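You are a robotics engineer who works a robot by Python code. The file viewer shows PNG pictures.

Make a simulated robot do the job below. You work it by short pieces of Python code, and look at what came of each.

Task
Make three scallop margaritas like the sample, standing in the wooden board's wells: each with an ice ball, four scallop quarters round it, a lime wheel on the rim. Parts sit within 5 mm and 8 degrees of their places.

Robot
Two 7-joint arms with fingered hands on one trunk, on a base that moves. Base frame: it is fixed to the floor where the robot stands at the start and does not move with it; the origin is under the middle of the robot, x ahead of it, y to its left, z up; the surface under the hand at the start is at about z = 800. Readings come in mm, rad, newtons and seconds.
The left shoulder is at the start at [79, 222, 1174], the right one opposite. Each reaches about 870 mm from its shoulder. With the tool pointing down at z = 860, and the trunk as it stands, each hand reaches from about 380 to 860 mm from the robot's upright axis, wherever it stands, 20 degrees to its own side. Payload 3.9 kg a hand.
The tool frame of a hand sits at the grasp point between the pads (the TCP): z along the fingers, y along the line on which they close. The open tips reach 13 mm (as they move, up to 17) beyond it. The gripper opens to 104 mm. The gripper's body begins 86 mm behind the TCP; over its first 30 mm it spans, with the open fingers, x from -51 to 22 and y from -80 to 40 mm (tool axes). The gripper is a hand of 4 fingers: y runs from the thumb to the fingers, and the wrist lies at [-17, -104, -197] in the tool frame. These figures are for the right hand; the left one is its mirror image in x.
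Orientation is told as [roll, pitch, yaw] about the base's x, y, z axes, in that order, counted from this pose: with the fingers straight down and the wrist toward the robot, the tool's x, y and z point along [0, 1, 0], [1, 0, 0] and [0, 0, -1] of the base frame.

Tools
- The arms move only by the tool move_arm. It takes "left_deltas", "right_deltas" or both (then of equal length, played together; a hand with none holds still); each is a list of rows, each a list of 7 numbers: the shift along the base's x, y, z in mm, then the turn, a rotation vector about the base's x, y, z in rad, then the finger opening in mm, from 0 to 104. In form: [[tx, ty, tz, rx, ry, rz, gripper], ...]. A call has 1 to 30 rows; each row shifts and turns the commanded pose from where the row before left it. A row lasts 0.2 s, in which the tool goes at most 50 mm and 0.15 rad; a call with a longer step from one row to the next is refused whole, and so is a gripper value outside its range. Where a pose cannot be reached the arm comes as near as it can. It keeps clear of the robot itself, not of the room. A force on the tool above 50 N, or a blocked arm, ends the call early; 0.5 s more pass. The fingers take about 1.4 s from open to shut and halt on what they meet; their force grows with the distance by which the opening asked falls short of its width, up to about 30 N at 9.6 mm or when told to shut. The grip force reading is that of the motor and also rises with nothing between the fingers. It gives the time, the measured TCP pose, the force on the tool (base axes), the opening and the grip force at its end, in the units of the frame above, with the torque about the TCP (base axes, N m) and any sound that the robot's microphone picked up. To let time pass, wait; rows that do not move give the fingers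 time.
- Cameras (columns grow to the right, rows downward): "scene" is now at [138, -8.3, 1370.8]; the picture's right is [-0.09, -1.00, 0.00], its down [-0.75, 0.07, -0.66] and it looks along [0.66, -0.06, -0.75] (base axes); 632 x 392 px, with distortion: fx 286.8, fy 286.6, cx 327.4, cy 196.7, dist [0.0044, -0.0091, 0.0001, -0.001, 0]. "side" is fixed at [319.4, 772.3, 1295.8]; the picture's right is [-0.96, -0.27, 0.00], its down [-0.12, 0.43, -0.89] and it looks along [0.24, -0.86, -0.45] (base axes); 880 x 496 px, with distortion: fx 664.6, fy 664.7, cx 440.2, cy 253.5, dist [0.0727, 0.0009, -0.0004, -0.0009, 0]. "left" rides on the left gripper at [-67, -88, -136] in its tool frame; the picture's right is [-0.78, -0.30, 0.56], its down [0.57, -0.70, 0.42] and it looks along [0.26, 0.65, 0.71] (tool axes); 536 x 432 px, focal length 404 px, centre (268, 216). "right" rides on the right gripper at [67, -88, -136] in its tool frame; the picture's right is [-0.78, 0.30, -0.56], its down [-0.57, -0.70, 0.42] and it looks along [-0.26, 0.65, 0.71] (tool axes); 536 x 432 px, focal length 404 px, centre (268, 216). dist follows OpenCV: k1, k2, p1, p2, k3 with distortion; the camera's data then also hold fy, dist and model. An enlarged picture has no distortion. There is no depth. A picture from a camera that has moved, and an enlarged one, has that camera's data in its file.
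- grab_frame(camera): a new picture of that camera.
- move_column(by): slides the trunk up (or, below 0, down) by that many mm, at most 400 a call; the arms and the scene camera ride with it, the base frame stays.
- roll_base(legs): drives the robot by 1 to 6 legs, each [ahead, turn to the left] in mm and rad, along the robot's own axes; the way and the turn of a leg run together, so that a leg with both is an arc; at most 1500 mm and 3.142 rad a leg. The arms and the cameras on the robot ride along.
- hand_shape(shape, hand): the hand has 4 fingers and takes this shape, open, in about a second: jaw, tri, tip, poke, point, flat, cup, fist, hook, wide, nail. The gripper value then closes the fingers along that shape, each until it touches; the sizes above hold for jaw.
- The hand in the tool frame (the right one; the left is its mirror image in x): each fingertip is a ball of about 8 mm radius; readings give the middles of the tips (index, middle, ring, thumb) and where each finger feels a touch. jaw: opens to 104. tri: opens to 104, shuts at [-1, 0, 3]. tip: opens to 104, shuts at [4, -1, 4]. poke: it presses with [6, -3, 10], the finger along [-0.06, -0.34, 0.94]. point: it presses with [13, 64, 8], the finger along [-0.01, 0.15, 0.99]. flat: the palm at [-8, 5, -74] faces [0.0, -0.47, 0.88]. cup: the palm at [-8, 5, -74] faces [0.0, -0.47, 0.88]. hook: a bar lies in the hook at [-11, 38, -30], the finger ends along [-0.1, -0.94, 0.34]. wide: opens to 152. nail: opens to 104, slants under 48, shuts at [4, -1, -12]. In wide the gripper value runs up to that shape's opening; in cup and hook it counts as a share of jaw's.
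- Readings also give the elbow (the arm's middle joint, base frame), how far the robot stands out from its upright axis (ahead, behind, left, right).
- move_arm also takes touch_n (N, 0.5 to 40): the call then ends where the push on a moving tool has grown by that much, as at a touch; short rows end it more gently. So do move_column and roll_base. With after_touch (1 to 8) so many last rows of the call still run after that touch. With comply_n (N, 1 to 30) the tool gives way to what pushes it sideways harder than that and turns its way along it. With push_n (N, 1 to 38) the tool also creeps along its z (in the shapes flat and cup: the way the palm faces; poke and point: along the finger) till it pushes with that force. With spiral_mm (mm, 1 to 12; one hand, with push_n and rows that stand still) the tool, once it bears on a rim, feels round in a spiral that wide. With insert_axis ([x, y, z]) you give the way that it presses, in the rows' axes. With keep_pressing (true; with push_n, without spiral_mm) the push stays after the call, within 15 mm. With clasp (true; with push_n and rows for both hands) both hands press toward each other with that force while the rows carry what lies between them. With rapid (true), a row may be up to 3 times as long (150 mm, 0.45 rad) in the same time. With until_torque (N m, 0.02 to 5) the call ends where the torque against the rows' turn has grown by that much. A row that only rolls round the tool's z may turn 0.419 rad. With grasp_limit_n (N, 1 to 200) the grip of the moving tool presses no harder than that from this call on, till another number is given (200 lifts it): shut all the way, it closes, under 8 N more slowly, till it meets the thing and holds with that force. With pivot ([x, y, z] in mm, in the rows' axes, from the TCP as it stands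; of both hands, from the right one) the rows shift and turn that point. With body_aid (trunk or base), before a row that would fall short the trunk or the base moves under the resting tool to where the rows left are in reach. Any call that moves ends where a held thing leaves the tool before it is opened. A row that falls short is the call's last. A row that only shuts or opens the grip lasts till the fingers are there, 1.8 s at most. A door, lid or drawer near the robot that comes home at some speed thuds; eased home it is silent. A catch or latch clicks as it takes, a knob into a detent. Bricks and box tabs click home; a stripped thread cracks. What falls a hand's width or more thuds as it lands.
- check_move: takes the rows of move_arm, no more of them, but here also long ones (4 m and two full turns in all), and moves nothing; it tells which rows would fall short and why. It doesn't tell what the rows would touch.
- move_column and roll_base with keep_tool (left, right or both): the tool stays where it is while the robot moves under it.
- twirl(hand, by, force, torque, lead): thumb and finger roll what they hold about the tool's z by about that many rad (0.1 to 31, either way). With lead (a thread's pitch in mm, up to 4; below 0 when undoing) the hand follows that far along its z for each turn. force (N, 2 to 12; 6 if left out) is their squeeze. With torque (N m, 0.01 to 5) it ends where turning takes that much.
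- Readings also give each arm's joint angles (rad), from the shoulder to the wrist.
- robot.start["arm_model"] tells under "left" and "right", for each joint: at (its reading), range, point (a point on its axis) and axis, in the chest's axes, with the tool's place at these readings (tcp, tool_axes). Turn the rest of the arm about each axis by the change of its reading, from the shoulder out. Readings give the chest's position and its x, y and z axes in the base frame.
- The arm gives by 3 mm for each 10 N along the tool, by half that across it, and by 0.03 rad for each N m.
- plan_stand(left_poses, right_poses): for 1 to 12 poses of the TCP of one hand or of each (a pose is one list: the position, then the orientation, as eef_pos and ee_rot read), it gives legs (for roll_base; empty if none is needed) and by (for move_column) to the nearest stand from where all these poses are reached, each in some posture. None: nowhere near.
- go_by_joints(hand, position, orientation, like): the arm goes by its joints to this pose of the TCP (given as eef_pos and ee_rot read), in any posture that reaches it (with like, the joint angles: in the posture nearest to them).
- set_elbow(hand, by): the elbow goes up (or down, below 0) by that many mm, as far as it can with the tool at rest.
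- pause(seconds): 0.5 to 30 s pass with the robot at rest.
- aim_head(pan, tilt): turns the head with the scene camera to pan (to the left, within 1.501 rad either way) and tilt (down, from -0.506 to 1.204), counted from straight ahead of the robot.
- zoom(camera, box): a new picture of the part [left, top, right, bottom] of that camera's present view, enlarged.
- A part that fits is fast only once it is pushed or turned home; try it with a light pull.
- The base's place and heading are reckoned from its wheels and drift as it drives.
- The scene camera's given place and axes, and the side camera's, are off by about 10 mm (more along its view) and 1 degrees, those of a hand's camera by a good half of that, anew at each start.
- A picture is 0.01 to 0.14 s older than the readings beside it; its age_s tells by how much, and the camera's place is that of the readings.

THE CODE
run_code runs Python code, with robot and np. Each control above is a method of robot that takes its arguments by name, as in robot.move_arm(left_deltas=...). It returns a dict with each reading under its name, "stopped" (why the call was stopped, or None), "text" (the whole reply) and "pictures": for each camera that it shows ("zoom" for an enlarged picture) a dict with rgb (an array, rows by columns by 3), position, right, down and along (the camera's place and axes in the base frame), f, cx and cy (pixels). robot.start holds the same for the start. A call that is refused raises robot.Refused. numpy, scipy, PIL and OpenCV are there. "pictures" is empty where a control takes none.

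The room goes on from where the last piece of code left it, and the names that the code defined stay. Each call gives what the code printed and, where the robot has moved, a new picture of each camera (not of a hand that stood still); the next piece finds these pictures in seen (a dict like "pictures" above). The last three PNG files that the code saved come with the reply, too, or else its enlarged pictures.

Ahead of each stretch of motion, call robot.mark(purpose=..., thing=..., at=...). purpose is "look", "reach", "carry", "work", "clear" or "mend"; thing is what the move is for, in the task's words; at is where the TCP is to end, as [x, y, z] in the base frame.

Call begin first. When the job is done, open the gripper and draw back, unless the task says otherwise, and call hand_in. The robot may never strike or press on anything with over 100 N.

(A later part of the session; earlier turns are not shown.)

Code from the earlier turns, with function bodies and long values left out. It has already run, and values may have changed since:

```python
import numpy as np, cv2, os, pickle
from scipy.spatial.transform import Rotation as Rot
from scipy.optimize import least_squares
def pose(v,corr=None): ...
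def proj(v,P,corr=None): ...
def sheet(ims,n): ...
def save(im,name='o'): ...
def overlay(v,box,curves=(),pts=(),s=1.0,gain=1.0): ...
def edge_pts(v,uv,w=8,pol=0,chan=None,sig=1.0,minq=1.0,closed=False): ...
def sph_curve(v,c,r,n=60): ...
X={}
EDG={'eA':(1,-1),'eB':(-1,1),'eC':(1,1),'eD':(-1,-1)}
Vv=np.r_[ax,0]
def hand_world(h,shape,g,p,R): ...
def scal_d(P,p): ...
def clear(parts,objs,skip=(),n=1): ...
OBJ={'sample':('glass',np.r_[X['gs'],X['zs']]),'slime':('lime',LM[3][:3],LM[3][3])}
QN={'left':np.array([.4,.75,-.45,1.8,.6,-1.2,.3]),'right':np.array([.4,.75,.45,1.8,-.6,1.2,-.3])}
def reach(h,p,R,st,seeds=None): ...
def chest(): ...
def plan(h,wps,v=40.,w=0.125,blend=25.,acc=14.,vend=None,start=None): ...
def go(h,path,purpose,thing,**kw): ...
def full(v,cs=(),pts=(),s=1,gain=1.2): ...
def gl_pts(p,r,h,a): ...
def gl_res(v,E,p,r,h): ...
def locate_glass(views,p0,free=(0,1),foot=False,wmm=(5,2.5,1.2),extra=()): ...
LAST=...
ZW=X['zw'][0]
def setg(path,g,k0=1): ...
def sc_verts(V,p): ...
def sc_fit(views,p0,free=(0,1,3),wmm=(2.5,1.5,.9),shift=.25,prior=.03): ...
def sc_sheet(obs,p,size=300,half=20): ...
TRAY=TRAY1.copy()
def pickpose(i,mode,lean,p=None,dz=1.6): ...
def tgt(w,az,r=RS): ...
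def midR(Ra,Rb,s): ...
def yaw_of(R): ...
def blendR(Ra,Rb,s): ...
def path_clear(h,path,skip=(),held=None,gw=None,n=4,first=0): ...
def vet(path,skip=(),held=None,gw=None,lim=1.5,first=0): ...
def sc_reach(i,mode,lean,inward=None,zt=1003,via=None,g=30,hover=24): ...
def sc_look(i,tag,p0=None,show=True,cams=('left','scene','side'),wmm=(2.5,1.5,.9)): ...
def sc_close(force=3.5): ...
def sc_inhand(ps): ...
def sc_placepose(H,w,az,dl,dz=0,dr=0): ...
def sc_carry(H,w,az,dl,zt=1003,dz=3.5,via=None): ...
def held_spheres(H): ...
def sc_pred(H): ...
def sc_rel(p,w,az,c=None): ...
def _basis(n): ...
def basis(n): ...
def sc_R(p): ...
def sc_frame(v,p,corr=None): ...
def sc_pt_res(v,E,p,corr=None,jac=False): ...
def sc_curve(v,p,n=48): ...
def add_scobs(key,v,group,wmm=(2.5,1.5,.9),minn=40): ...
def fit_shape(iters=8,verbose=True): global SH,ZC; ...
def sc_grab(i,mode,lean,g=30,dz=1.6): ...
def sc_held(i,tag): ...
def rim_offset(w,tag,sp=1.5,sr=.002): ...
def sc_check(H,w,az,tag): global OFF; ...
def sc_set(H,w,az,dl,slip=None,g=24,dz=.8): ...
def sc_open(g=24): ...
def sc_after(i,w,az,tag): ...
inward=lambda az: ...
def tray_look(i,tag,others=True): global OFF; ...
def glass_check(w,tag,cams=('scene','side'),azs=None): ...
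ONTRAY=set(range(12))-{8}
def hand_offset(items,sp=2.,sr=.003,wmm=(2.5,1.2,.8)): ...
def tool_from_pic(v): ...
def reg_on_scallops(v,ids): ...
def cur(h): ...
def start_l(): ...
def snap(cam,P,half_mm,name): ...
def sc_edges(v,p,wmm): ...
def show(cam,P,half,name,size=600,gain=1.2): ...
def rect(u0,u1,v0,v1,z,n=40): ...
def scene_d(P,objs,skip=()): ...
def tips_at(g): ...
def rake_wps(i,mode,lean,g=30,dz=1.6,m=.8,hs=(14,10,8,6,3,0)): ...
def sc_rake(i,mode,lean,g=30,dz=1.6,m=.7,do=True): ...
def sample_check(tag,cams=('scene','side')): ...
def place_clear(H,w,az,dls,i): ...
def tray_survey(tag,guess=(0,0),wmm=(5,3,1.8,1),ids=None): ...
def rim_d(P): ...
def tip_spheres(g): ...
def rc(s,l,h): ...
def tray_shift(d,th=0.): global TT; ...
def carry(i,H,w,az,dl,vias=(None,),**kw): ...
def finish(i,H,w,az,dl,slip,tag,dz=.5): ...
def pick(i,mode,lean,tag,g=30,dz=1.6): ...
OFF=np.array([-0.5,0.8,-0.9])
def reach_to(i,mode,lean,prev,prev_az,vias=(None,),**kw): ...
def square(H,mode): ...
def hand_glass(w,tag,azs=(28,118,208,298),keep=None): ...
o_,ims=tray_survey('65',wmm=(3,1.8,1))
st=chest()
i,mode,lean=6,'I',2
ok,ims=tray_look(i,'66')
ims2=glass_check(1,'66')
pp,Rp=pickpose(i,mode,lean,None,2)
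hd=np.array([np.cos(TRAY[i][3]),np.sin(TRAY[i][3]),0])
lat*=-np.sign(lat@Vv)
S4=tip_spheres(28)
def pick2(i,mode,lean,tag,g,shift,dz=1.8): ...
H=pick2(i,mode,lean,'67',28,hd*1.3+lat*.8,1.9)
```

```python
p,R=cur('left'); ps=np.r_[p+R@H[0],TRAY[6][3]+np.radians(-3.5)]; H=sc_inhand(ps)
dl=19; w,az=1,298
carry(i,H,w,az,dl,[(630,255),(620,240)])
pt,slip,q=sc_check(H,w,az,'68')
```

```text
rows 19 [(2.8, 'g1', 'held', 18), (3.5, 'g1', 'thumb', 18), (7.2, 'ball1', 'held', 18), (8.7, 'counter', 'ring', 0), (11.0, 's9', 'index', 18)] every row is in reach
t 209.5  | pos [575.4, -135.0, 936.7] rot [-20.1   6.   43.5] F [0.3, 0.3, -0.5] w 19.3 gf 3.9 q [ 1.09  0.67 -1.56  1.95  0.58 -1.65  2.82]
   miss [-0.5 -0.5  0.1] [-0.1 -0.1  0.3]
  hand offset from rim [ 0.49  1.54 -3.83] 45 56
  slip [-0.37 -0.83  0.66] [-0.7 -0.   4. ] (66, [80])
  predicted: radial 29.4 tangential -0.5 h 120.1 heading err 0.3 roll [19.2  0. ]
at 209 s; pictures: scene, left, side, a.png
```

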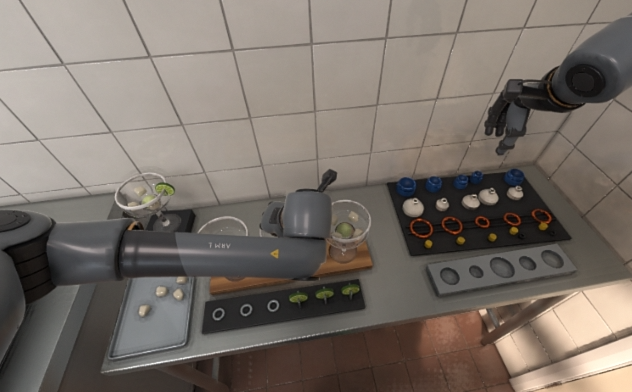

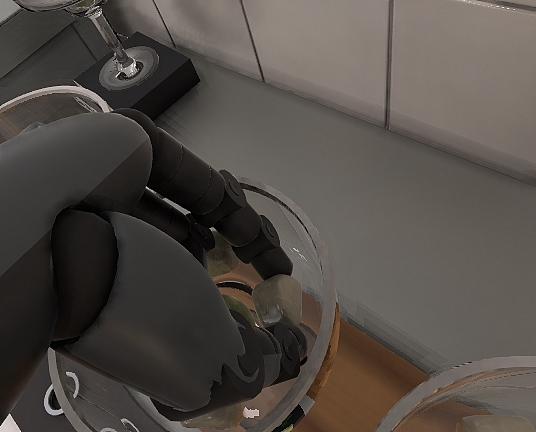

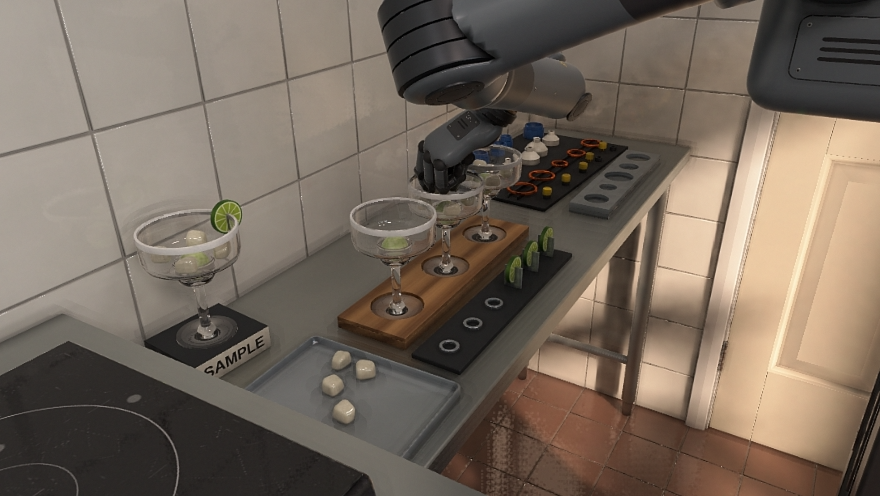

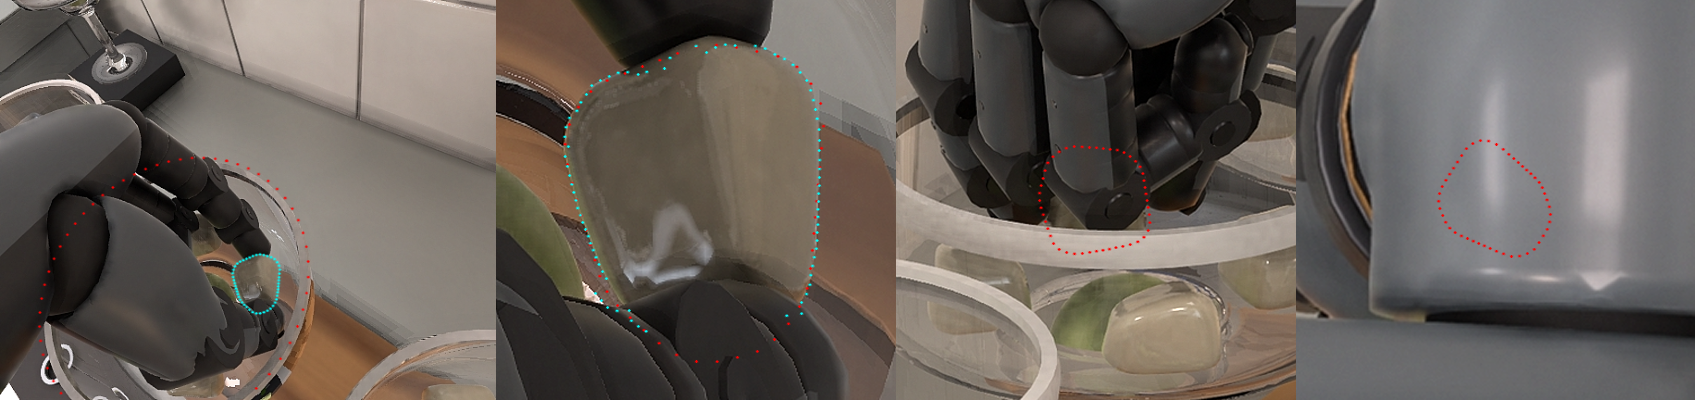

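```python
def rims_offset(tag,ws=(0,1,2),o0=None,show=True):
    v=snap('left',np.r_[X['g%db'%ws[0]],ZW+135],900,'lr'+tag); o=np.array(OFF if o0 is None else o0,float); t=pose(v)[0]
    for wm in (4,2.2,1.2):
        obs=[]
        for w_ in ws:
            p=np.r_[X['g%db'%w_],ZW+145.3,0,0]-np.r_[o,0,0]; azz=np.arctan2(p[1]-t[1],p[0]-t[0]); px=v['f']/np.linalg.norm(p[:3]-t)
            if (p[:3]-t)@pose(v)[1][:,2]<60: continue
            for e,(side,br) in EDG.items():
                a=azz+(0 if side>0 else np.pi)+np.linspace(-1.45,1.45,90); uv=proj(v,gl_pts(p,X[e][0],X[e][1],a))
                Tn=np.gradient(uv,axis=0); N=np.stack([Tn[:,1],-Tn[:,0]],1); sg=np.sign(((uv-proj(v,gl_pts(p,0,X[e][1],a[:1])))*N).sum())
                E=edge_pts(v,uv,max(wm*px,2.5),int(sg*br),minq=1.5)
                if len(E):
                    g_=v['rgb'][np.clip(E[:,1].round().astype(int),0,431),np.clip(E[:,0].round().astype(int),0,535)]
                    E=E[~((E[:,0]<215)&(E[:,1]>112)&(E[:,1]<250+E[:,0]*1.1)&(E[:,0]>40)&(E[:,1]<345+E[:,0]*.3))]
                if len(E)>5: obs.append((w_,E,X[e][0],X[e][1]))
        f=lambda x:np.concatenate([gl_res(v,E,np.r_[X['g%db'%w_],ZW+145.3,0,0]-np.r_[x,0,0],r_,h_) for w_,E,r_,h_ in obs])
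        s=least_squares(f,o,loss='cauchy',f_scale=.25*max(1,wm/2)); o=s.x
    print('  rims offset',o,(np.abs(s.fun)<.5).sum(),len(s.fun),[(w_,len(E)) for w_,E,_,_ in obs])
    im=full(v,[np.vstack([gl_pts(np.r_[X['g%db'%w_],ZW+145.3,0,0]-np.r_[o,0,0],55.9,145.3,np.linspace(0,6.28,70)) for w_ in ws]),np.vstack([E for _,E,_,_ in obs])],s=2,gain=1.5)
    return o,im
o,im=rims_offset('68b',(1,0,2),[0,1,-1]); save(im,'a'); print(np.array(LAST['left_eef_pos'])-cur('left')[0])
```

```text
rims offset [ 0.25  1.02 -0.38] 168 223 [(1, 19), (1, 37), (1, 38), (0, 32), (0, 10), (0, 30), (0, 6), (2, 26), (2, 25)]
[-0.35 -0.43 -0.62]
at 209 s; pictures: a.png
```

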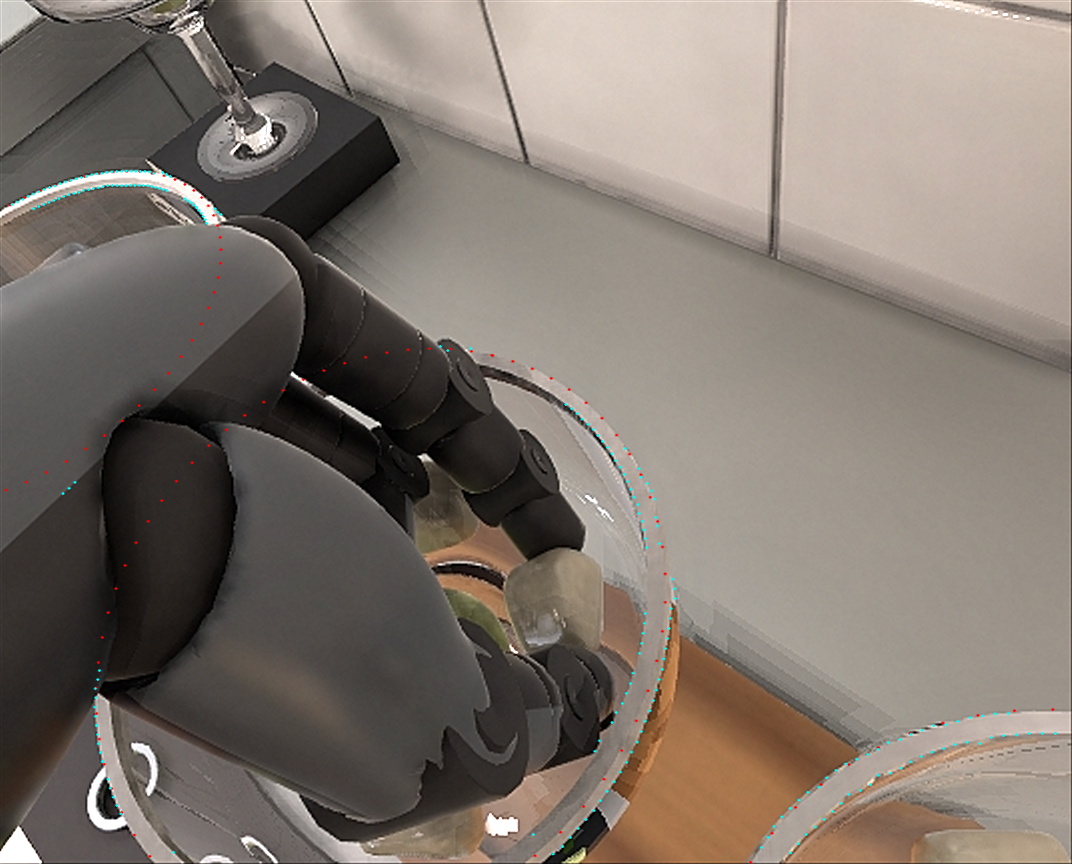

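```python
OFF=o.copy()
pe=sc_pred(H); pe[:3]+=OFF; print(sc_rel(pe,w,az))
finish(i,H,w,az,dl,slip*.6,'69',dz=.4)
```

```text
radial 30.5 tangential 0.1 h 118.5 heading err 0.3
  last step [ 0.39 -0.18 -3.13]
t 210.3  | pos [576.6, -134.3, 932.3] rot [-20.1   6.   43.5] F [-0.7, -0.1, -0.3] w 19.4 gf 3.0 q [ 1.08  0.67 -1.56  1.95  0.57 -1.65  2.82]
  at release: radial 30.7 tangential 0.1 h 115.5 heading err 0.3
t 211.4  | pos [576.6, -134.3, 932.3] rot [-20.1   6.   43.5] F [-0.2, -0.4, 0.3] w 22.7 gf 0.1 q [ 1.08  0.67 -1.56  1.95  0.57 -1.65  2.82]
   tips [[-8.2, 18.2, 3.6], [11.3, -3.8, -48.9], [30.0, -6.6, -56.1], [0.1, -21.1, 2.7]] []
  placed: radial 36.2 tangential -0.1 h 114.5 heading err 3.7 (72, [83])
at 211 s; pictures: scene, left, side, a.png
```

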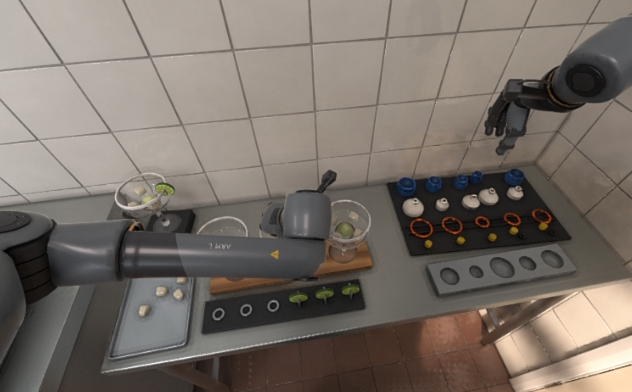

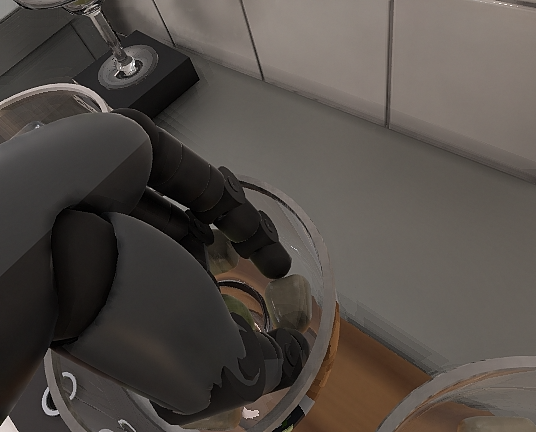

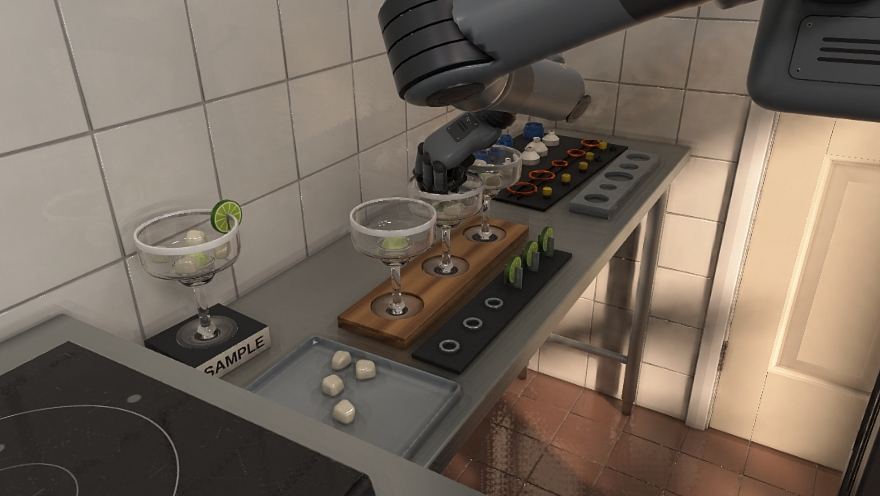

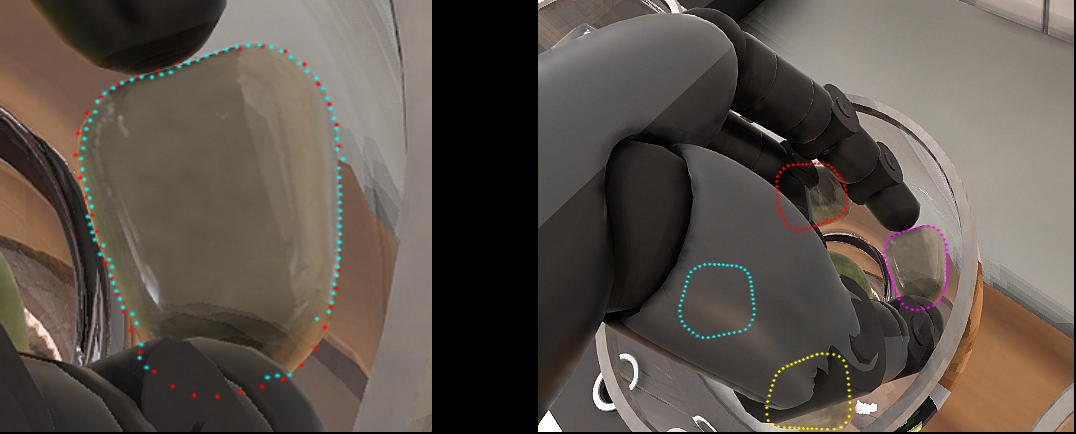

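```python
i,mode,lean=2,'I',13
reach_to(i,mode,lean,6,298,[(585,185),(590,200)],g=28)
ok,ims=tray_look(i,'70'); print(ok); save(sheet(ims,5),'a')
ims2=glass_check(1,'70'); save(sheet(ims2,2),'c')
print(LAST['left_fingertips'])
pp,Rp=pickpose(i,mode,lean); print(clear(hand_world('left','tip',25,pp,Rp),OBJ,['s%d'%i,'tray','table'],4))
```

```text
rows 15 [(4.8, 'g1', 'thumb', 1), (14.2, 's2', 'thumb', 14), (14.8, 's1', 'index', 14), (15.5, 's9', 'index', 1), (17.0, 's4', 'index', 14)] every row is in reach
t 215.0  | pos [586.9, 171.3, 843.9] rot [-12.9   3.3  36.3] F [0.1, -0.2, -0.1] w 26.9 gf 0.1 q [ 0.67  1.43 -1.64  2.1   0.13 -1.06  2.6 ]
   miss [-0.2  0.4  0.2] [-0.3  0.   0.2]
  hand offset [0.61 0.56 1.89] sd [0.2  0.22 0.53] [([0.1, 0.0], 0.2, 78), ([-0.0, -0.0], -0.4, 96)]
True
  glass 1 shift [ 0.12 -0.09] 240 246
   az 28 radial 32.2 tangential -0.1 h 114.5 heading err 1.0 (93, [100])
   az 118 radial 32.2 tangential 1.1 h 114.5 heading err 1.8 (69, [81])
   az 208 radial 34.0 tangential -0.1 h 114.5 heading err 4.2 (60, [86])
   az 298 radial 35.3 tangential 0.7 h 114.5 heading err 4.3 (100, [100])
[[-8.8, 20.9, 3.9], [10.9, -3.7, -46.1], [30.5, -6.4, -53.7], [-0.3, -23.4, 2.7]]
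[(2.9, 's4', 'index'), (4.7, 's1', 'index'), (6.7, 'rim', 'thumb'), (17.8, 's7', 'ring')]
at 215 s; pictures: scene, left, side, a.png, c.png
```

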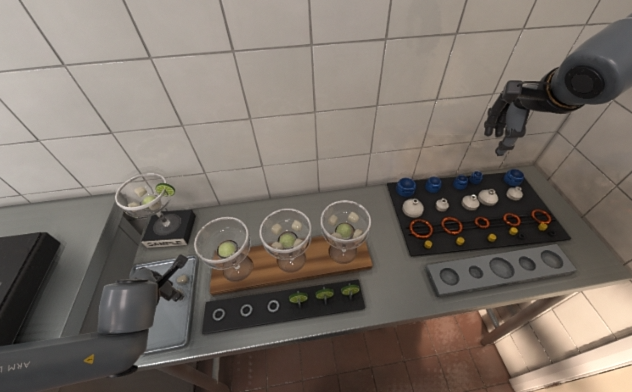

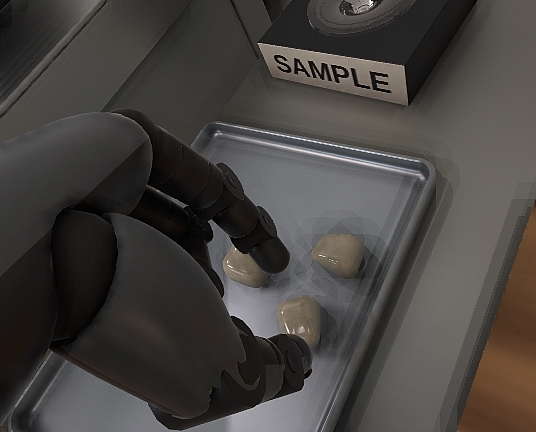

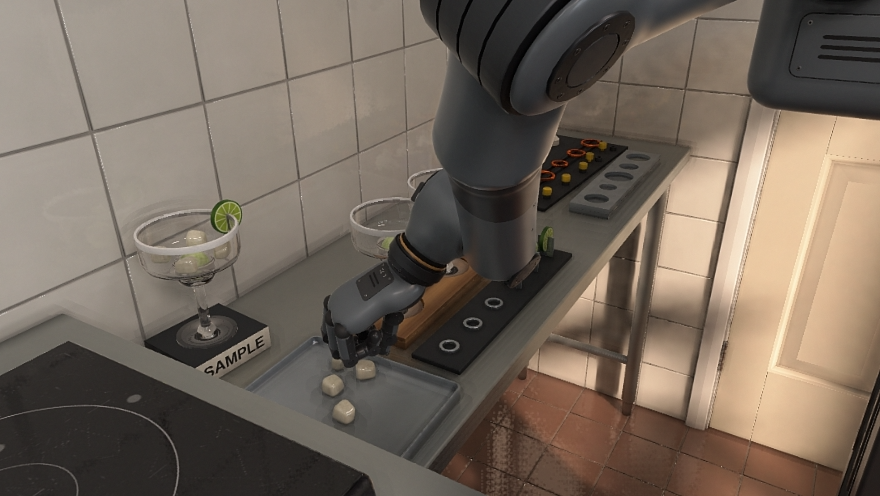

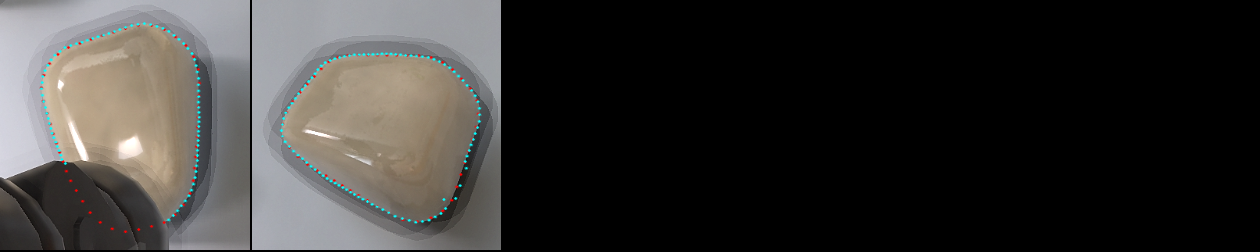

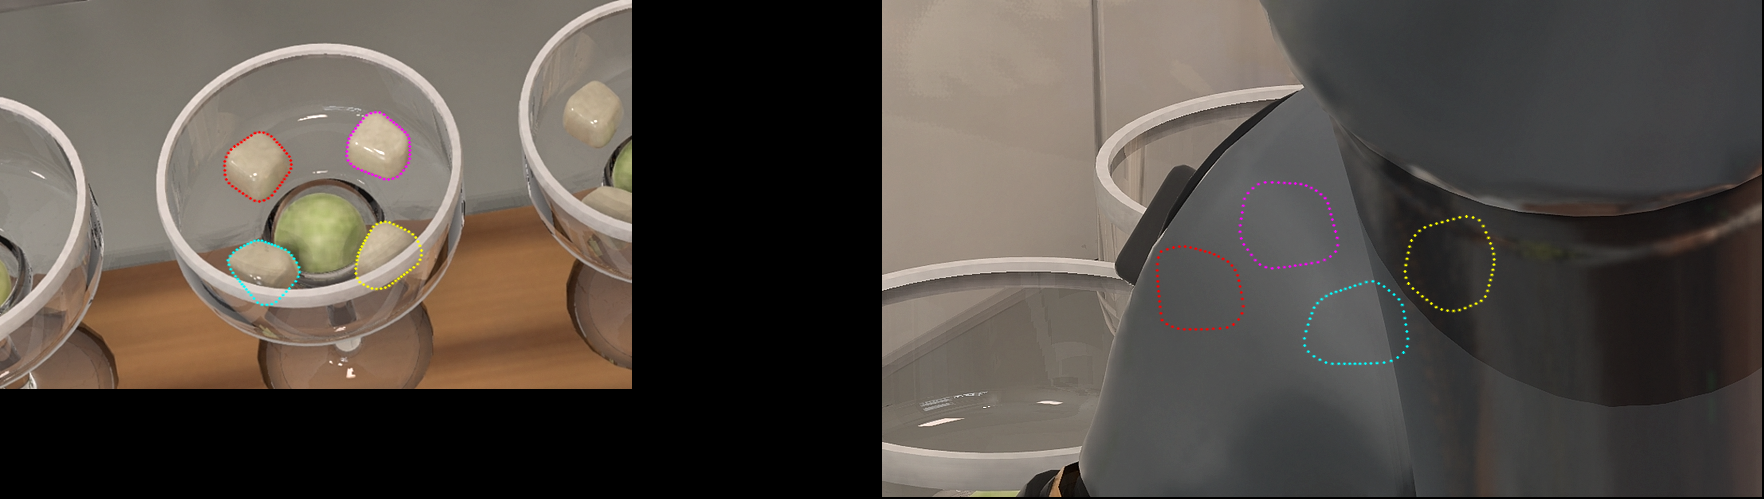

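```python
hd=np.array([np.cos(TRAY[i][3]),np.sin(TRAY[i][3]),0])
TRAY[i][:3]+=hd*.7
H=pick(i,mode,lean,'71',g=28,dz=1.9); square(H,mode)
def bias(H,deg):
    p,R=cur('left'); return H[0],R.T@Rot.from_euler('z',deg,degrees=True).as_matrix()@R@H[1]
H=bias(H,1.5)
place_clear(H,0,298,(7,9,11),i)
```

```text
t 216.0  | pos [584.9, 171.4, 817.8] rot [-12.7   2.9  36.2] F [-1.4, -0.7, 0.1] w 26.9 gf 0.1 q [ 0.64  1.36 -1.65  2.02  0.09 -1.05  2.63]
   miss [ 0.1 -0.2  0. ] [ 0.  -0.2  0. ]
  pinch offset along, across, up [-0.08  0.19  1.92]
t 217.1  | pos [584.8, 171.2, 818.2] rot [-12.7   2.9  36.2] F [0.3, -0.1, 1.9] w 15.1 gf 3.3 q [ 0.64  1.36 -1.65  2.02  0.09 -1.05  2.63]
   tips [[-7.8, 14.2, 4.9], [10.9, -3.7, -50.3], [29.9, -6.9, -58.1], [0.4, -17.4, 3.4]] ['left_touch: [[-6.7, 10.0, 6.4], -, -, [-1.9, -11.2, 5.1]]']
  moved by [ 1.14 -1.39] turned -1.7 (67, [68]) | free fit [ 1.19 -1.32 -0.06] -1.4 [ 1.1 -1.3]
  in hand [-4.24 -1.98  5.89]
   side [0.27 1.51] -10.2 (45, [72])
   scene [-1.48  0.9 ] 1.4 (36, [36])
  dl 7 yaw 40.0 [[(3.1, 'g0', 'index'), (13.8, 'ball0', 'thumb'), (34.0, 'g1', 'thumb')], [(2.4, 'g0', 'index'), (15.4, 'ball0', 'thumb'), (33.0, 'g1', 'thumb')]]
  dl 9 yaw 40.0 [[(3.7, 'g0', 'index'), (13.5, 'ball0', 'thumb'), (34.8, 'g1', 'thumb')], [(3.0, 'g0', 'index'), (15.1, 'ball0', 'thumb'), (33.7, 'g1', 'thumb')]]
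  dl 11 yaw 40.0 [[(3.8, 'g0', 'index'), (13.3, 'ball0', 'thumb'), (35.5, 'g1', 'thumb')], [(3.5, 'g0', 'index'), (14.9, 'ball0', 'thumb'), (34.4, 'g1', 'thumb')]]
at 217 s; pictures: scene, left, side, b.png
```

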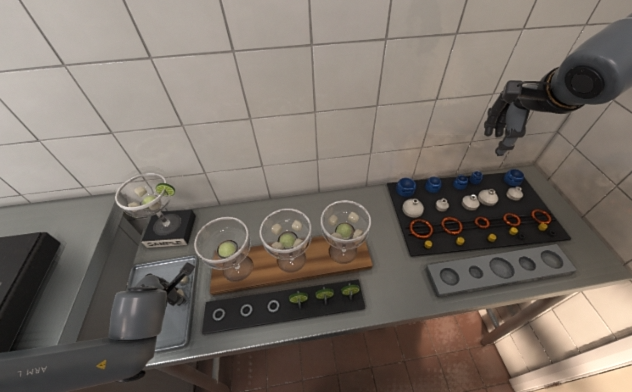

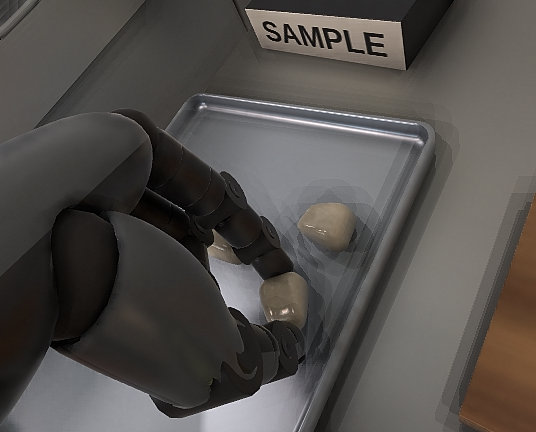

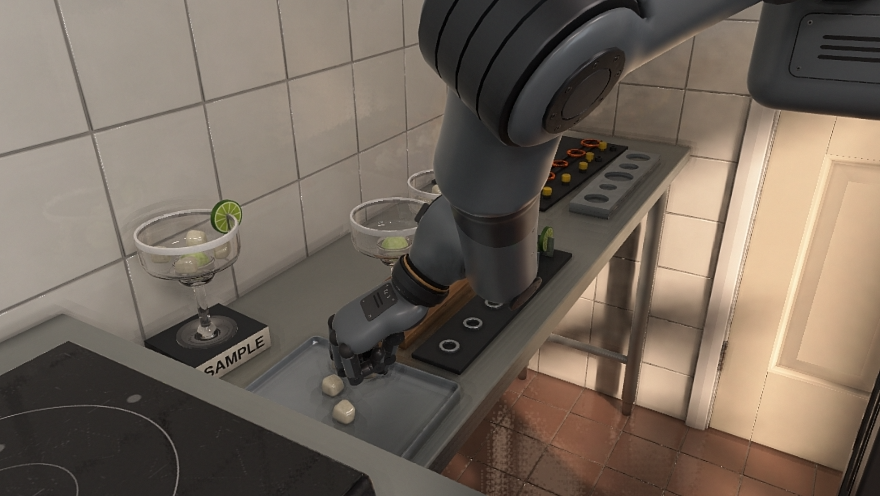

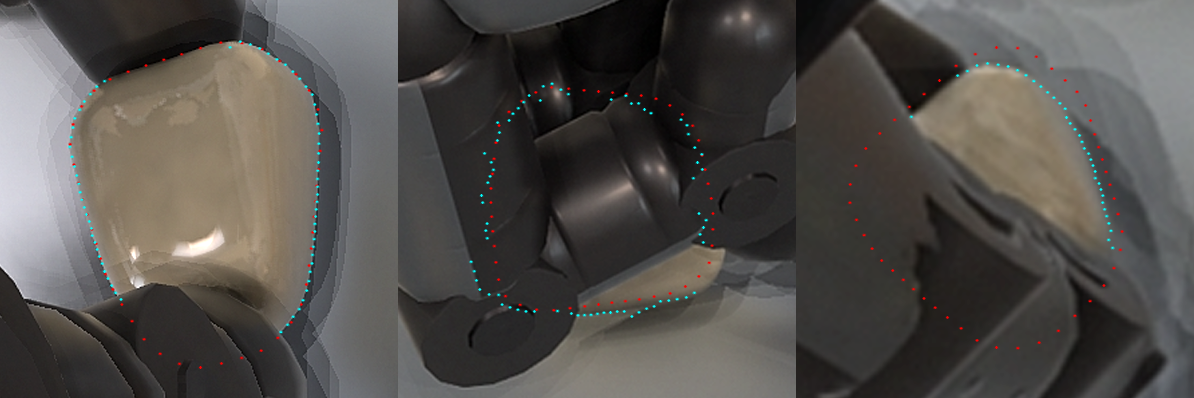

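```python
def sc_check2(H,w,az,tag,o0=(0,0,0)):
    global OFF
    off,n,m,vr,pg=rim_offset(w,tag); print('  one rim',off,n,m)
    o,im=rims_offset(tag+'b',(w,)+tuple(k for k in (0,1,2) if k!=w),np.r_[off[:2],np.clip(off[2],-1,1)] if n>40 else o0)
    OFF=o.copy()
    pe=sc_pred(H); v=snap('left',pe[:3],24,'le'+tag); v['rd']=LAST
    p,q,obs=sc_fit([v],pe,free=range(6),shift=.01,wmm=(2.5,1.3,.8),prior=.3); print('  slip',(p-pe)[:3],np.degrees(p-pe)[3:].round(1),q)
    pt=pe.copy(); pt[:3]+=OFF; print('  predicted:',sc_rel(pt,w,az),'roll',np.degrees(pe[4:]).round(1))
    ims=[cv2.resize(im,(620,500),interpolation=cv2.INTER_AREA)]+sc_sheet(obs,p,400,17)
    for cam in ('side','scene'):
        v=snap(cam,pt[:3],45,cam[:2]+tag); c=proj(v,pt[:3]); h=45*v['f']/np.linalg.norm(pt[:3]-pose(v)[0]); ims.append(overlay(v,(c[0]-h,c[1]-h,c[0]+h,c[1]+h),[sc_curve(v,pt)],s=200/h,gain=1.3))
    save(np.hstack([cv2.resize(i_,(i_.shape[1]*420//i_.shape[0],420)) for i_ in ims]),'a'); return pt,p-pe,q
dl=7; w,az=0,298
carry(i,H,w,az,dl,[(585,180),(590,200)])
pt,slip,q=sc_check2(H,w,az,'72')
```

```text
rows 15 [(2.8, 'g0', 'held', 14), (3.8, 'g0', 'index', 14), (5.0, 's4', 'index', 0), (6.0, 's1', 'index', 0), (7.9, 'ball0', 'held', 14)] every row is in reach
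t 220.5  | pos [610.4, 0.5, 935.1] rot [-19.1   4.6  40. ] F [-0.3, 0.3, -0.4] w 13.9 gf 3.9 q [ 0.95  1.12 -1.54  2.17  0.43 -1.44  2.66]
   miss [ 0.2 -0.1 -0.4] [ 0.3  0.3 -0.3]
  one rim [ 0.18  0.98 -2.99] 53 65
  rims offset [ 0.19  0.87 -2.72] 108 168 [(0, 13), (0, 42), (0, 24), (0, 47), (1, 24), (1, 18)]
  slip [-0.39 -0.62  0.44] [-0.4 -1.8  4.8] (64, [72])
  predicted: radial 32.1 tangential 0.7 h 115.1 heading err -0.3 roll [ 6.6 -0.1]
at 221 s; pictures: scene, left, side, a.png
```

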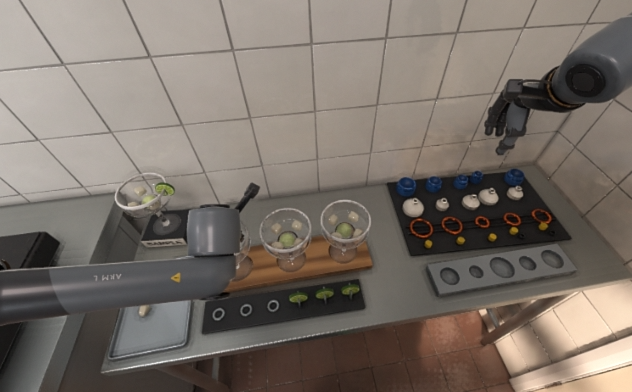

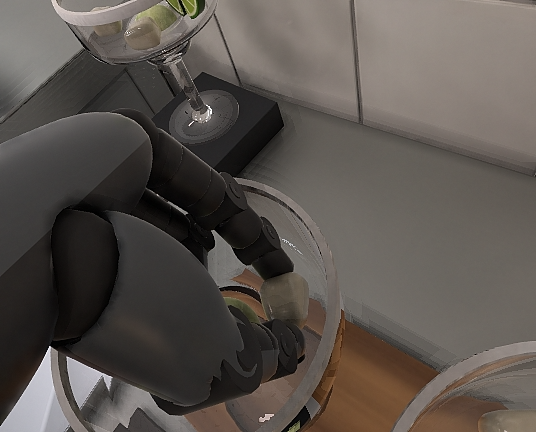

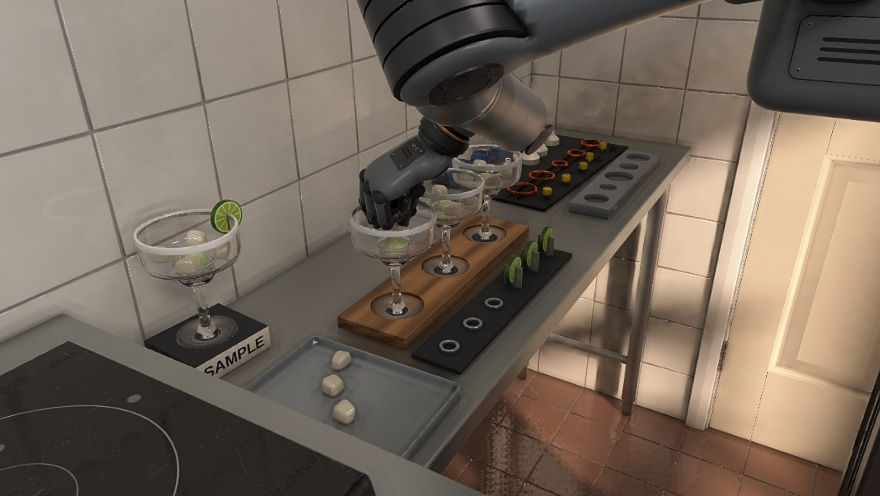

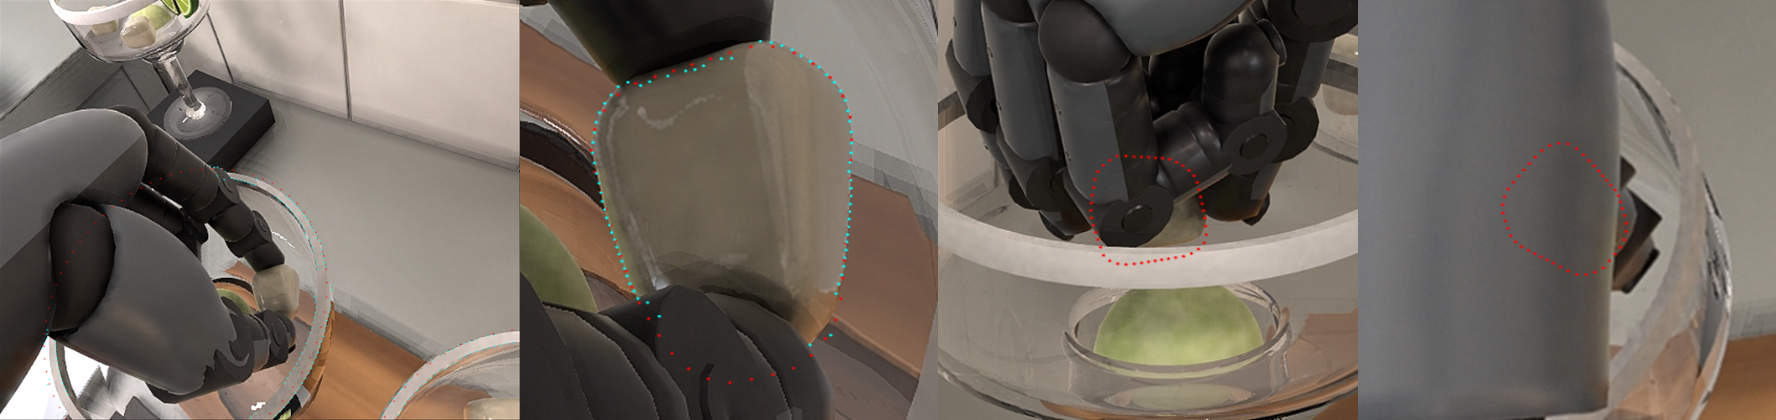

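```python
p,R=cur('left'); print(np.array(LAST['left_eef_pos'])-p)
pe=sc_pred(H); v=snap('side',pe[:3],26,'si72c'); ims=[]
T=np.array(LAST['left_fingertips'])[[0,3]]@R.T+p
for z in (-1,1):
    o=np.array([.2,.9,z]); q_=pe.copy(); q_[:3]+=o
    ims.append(full(v,[sc_curve(v,q_),np.vstack([sph_curve(v,t+o,8,30) for t in T])],gain=1.7))
save(sheet(ims,2),'a')
o,im=rims_offset('72d',(0,1),[0,1,.5]); save(im,'b')
```

```text
[ 0.61 -0.41 -0.23]
  rims offset [ 0.15  0.89 -2.78] 114 169 [(0, 12), (0, 42), (0, 24), (0, 47), (1, 24), (1, 20)]
at 221 s; pictures: a.png, b.png
```

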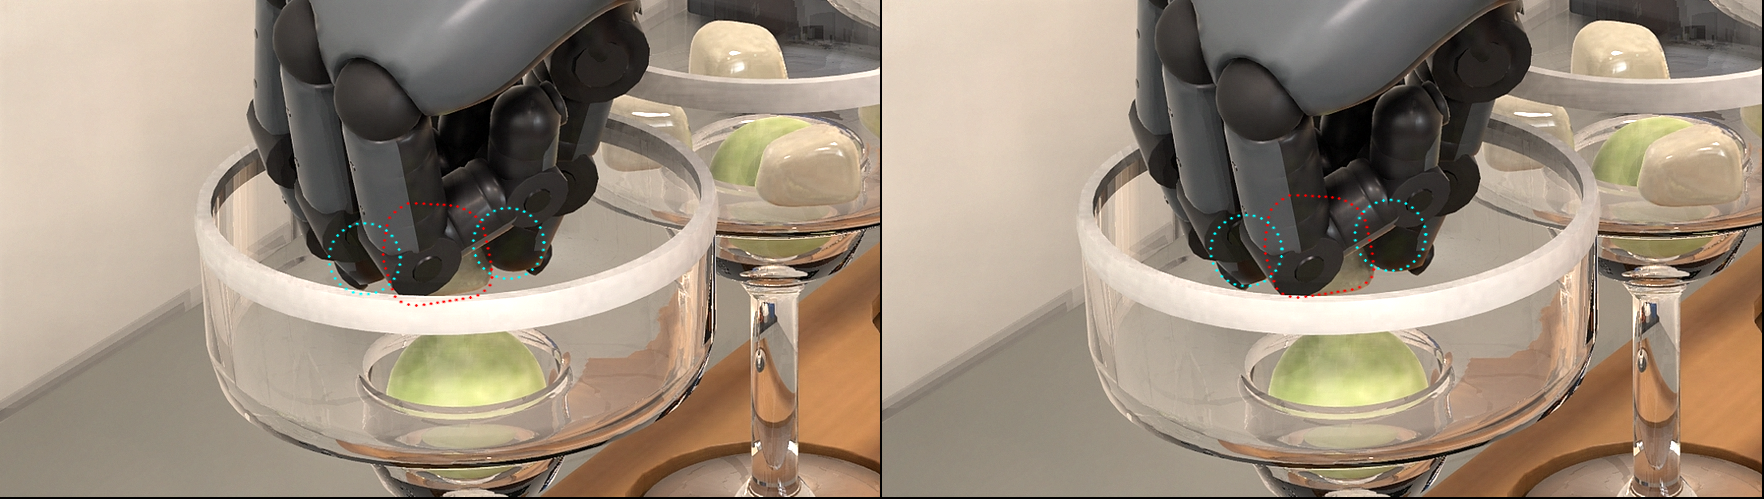

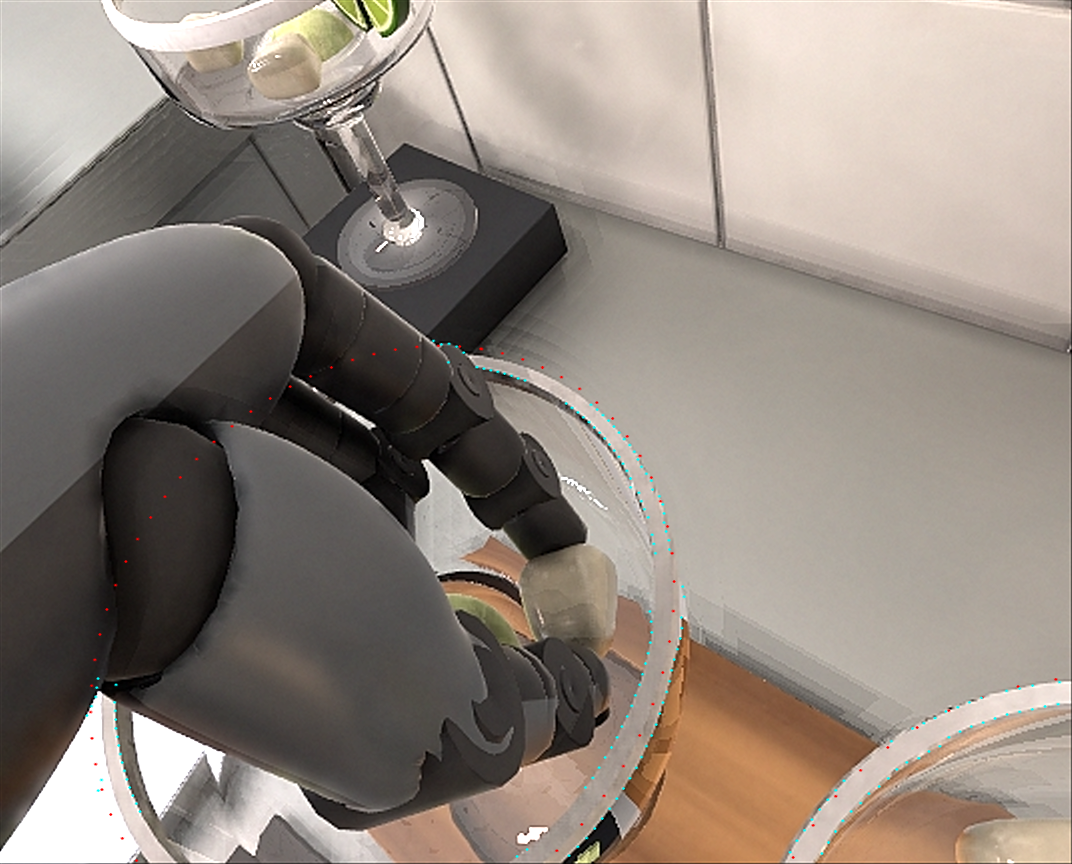

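```python
v=snap('left',np.r_[X['g0b'],ZW+135],200,'lr72e'); p0=np.r_[X['g0b'],ZW+145.3,0,0]
pg,n,m=locate_glass([v],p0-[0,0,.6,0,0],free=(0,1),wmm=(2,1.2,.8)); print((p0-pg)[:3],n,m)
o=(p0-pg)[:3]; OFF=np.r_[np.clip(o[:2],-1.5,1.5),.6]
pe=sc_pred(H); pe[:3]+=OFF; print(sc_rel(pe,w,az))
finish(i,H,w,az,dl,slip*.6,'73',dz=.7)
```

```text
[-0.28  0.31  0.6 ] 36 42
radial 32.3 tangential -0.0 h 118.5 heading err -0.3
  last step [ 0.24  0.07 -3.2 ]
t 221.2  | pos [609.8, 1.0, 931.5] rot [-19.1   4.6  40. ] F [0.1, 0.2, -0.7] w 13.9 gf 3.5 q [ 0.94  1.12 -1.55  2.16  0.42 -1.44  2.66]
  at release: radial 32.3 tangential -0.2 h 115.6 heading err -0.3
t 222.7  | pos [609.9, 0.8, 931.3] rot [-19.1   4.6  40. ] F [-0.3, -0.1, -0.1] w 21.7 gf 0.1 q [ 0.94  1.12 -1.55  2.16  0.42 -1.44  2.66]
   tips [[-7.9, 19.1, 5.1], [11.4, -4.2, -45.8], [30.0, -7.3, -53.8], [0.2, -21.5, 2.8]] []
  placed: radial 33.2 tangential 0.0 h 114.5 heading err -1.7 (77, [81])
at 223 s; pictures: scene, left, side, a.png
```

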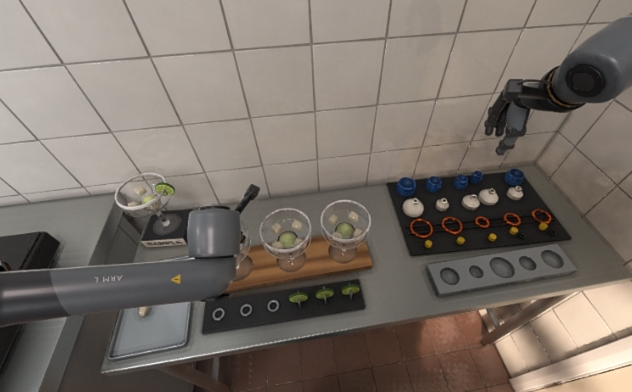

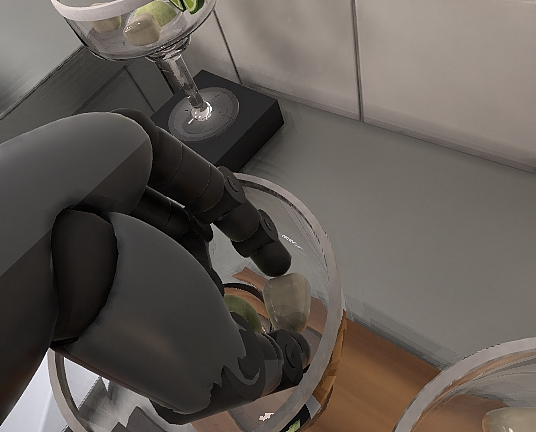

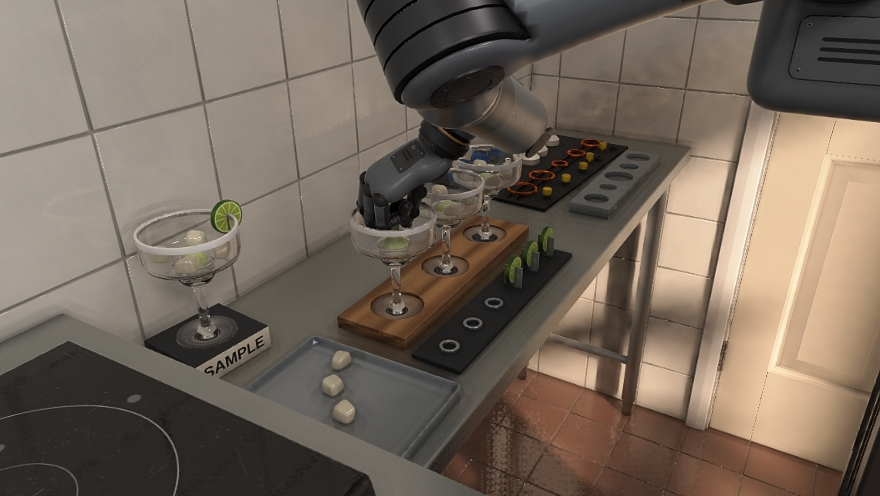

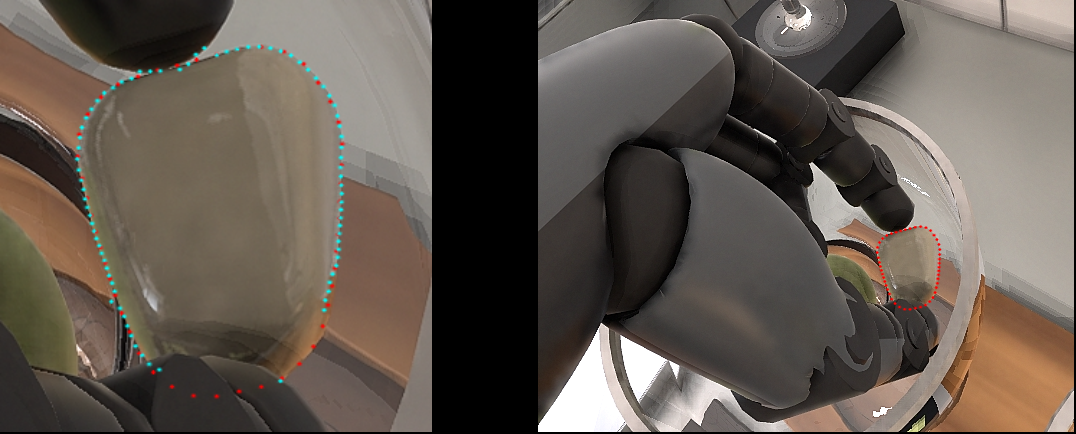

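```python
i,mode,lean=7,'I',15
reach_to(i,mode,lean,2,298,[None,(585,225)])
ok,ims=tray_look(i,'74'); print(ok); save(sheet(ims,5),'a')
ims2=glass_check(0,'74'); save(sheet(ims2,2),'c')
print(LAST['left_fingertips'])
pp,Rp=pickpose(i,mode,lean); print(clear(hand_world('left','tip',28,pp,Rp),OBJ,['s%d'%i,'tray','table'],4))
```

```text
rows 14 [(5.0, 'g0', 'index', 1), (14.9, 's7', 'thumb', 13), (19.5, 's4', 'index', 13), (21.3, 'ball0', 'thumb', 1), (25.5, 'tray', 'index', 13)] every row is in reach
t 227.5  | pos [581.7, 246.8, 842.5] rot [-14.7   3.4 -10.7] F [-0.7, -0.5, -0.1] w 25.7 gf 0.0 q [-0.45  0.89 -0.05  1.96  0.82 -0.74  0.41]
   miss [-0.2 -0.2 -0.2] [-0.2 -0.2  0.3]
  hand offset [-2.04 -0.79  1.11] sd [0.21 0.11 0.39] [([0.0, -0.1], 0.4, 80), ([-0.1, -0.0], 1.0, 100), ([0.0, 0.2], -0.6, 100)]
True
  glass 0 shift [ 0.13 -0.05] 325 331
   az 298 radial 32.4 tangential -0.0 h 114.5 heading err -2.4 (97, [100])
[[-9.2, 23.0, 4.7], [11.4, -4.2, -45.8], [30.0, -7.3, -53.8], [0.5, -24.4, 3.6]]
[(10.9, 's4', 'index'), (19.3, 'rim', 'ring'), (24.1, 'counter', 'palm'), (58.7, 's1', 'index')]
at 228 s; pictures: scene, left, side, a.png, c.png
```

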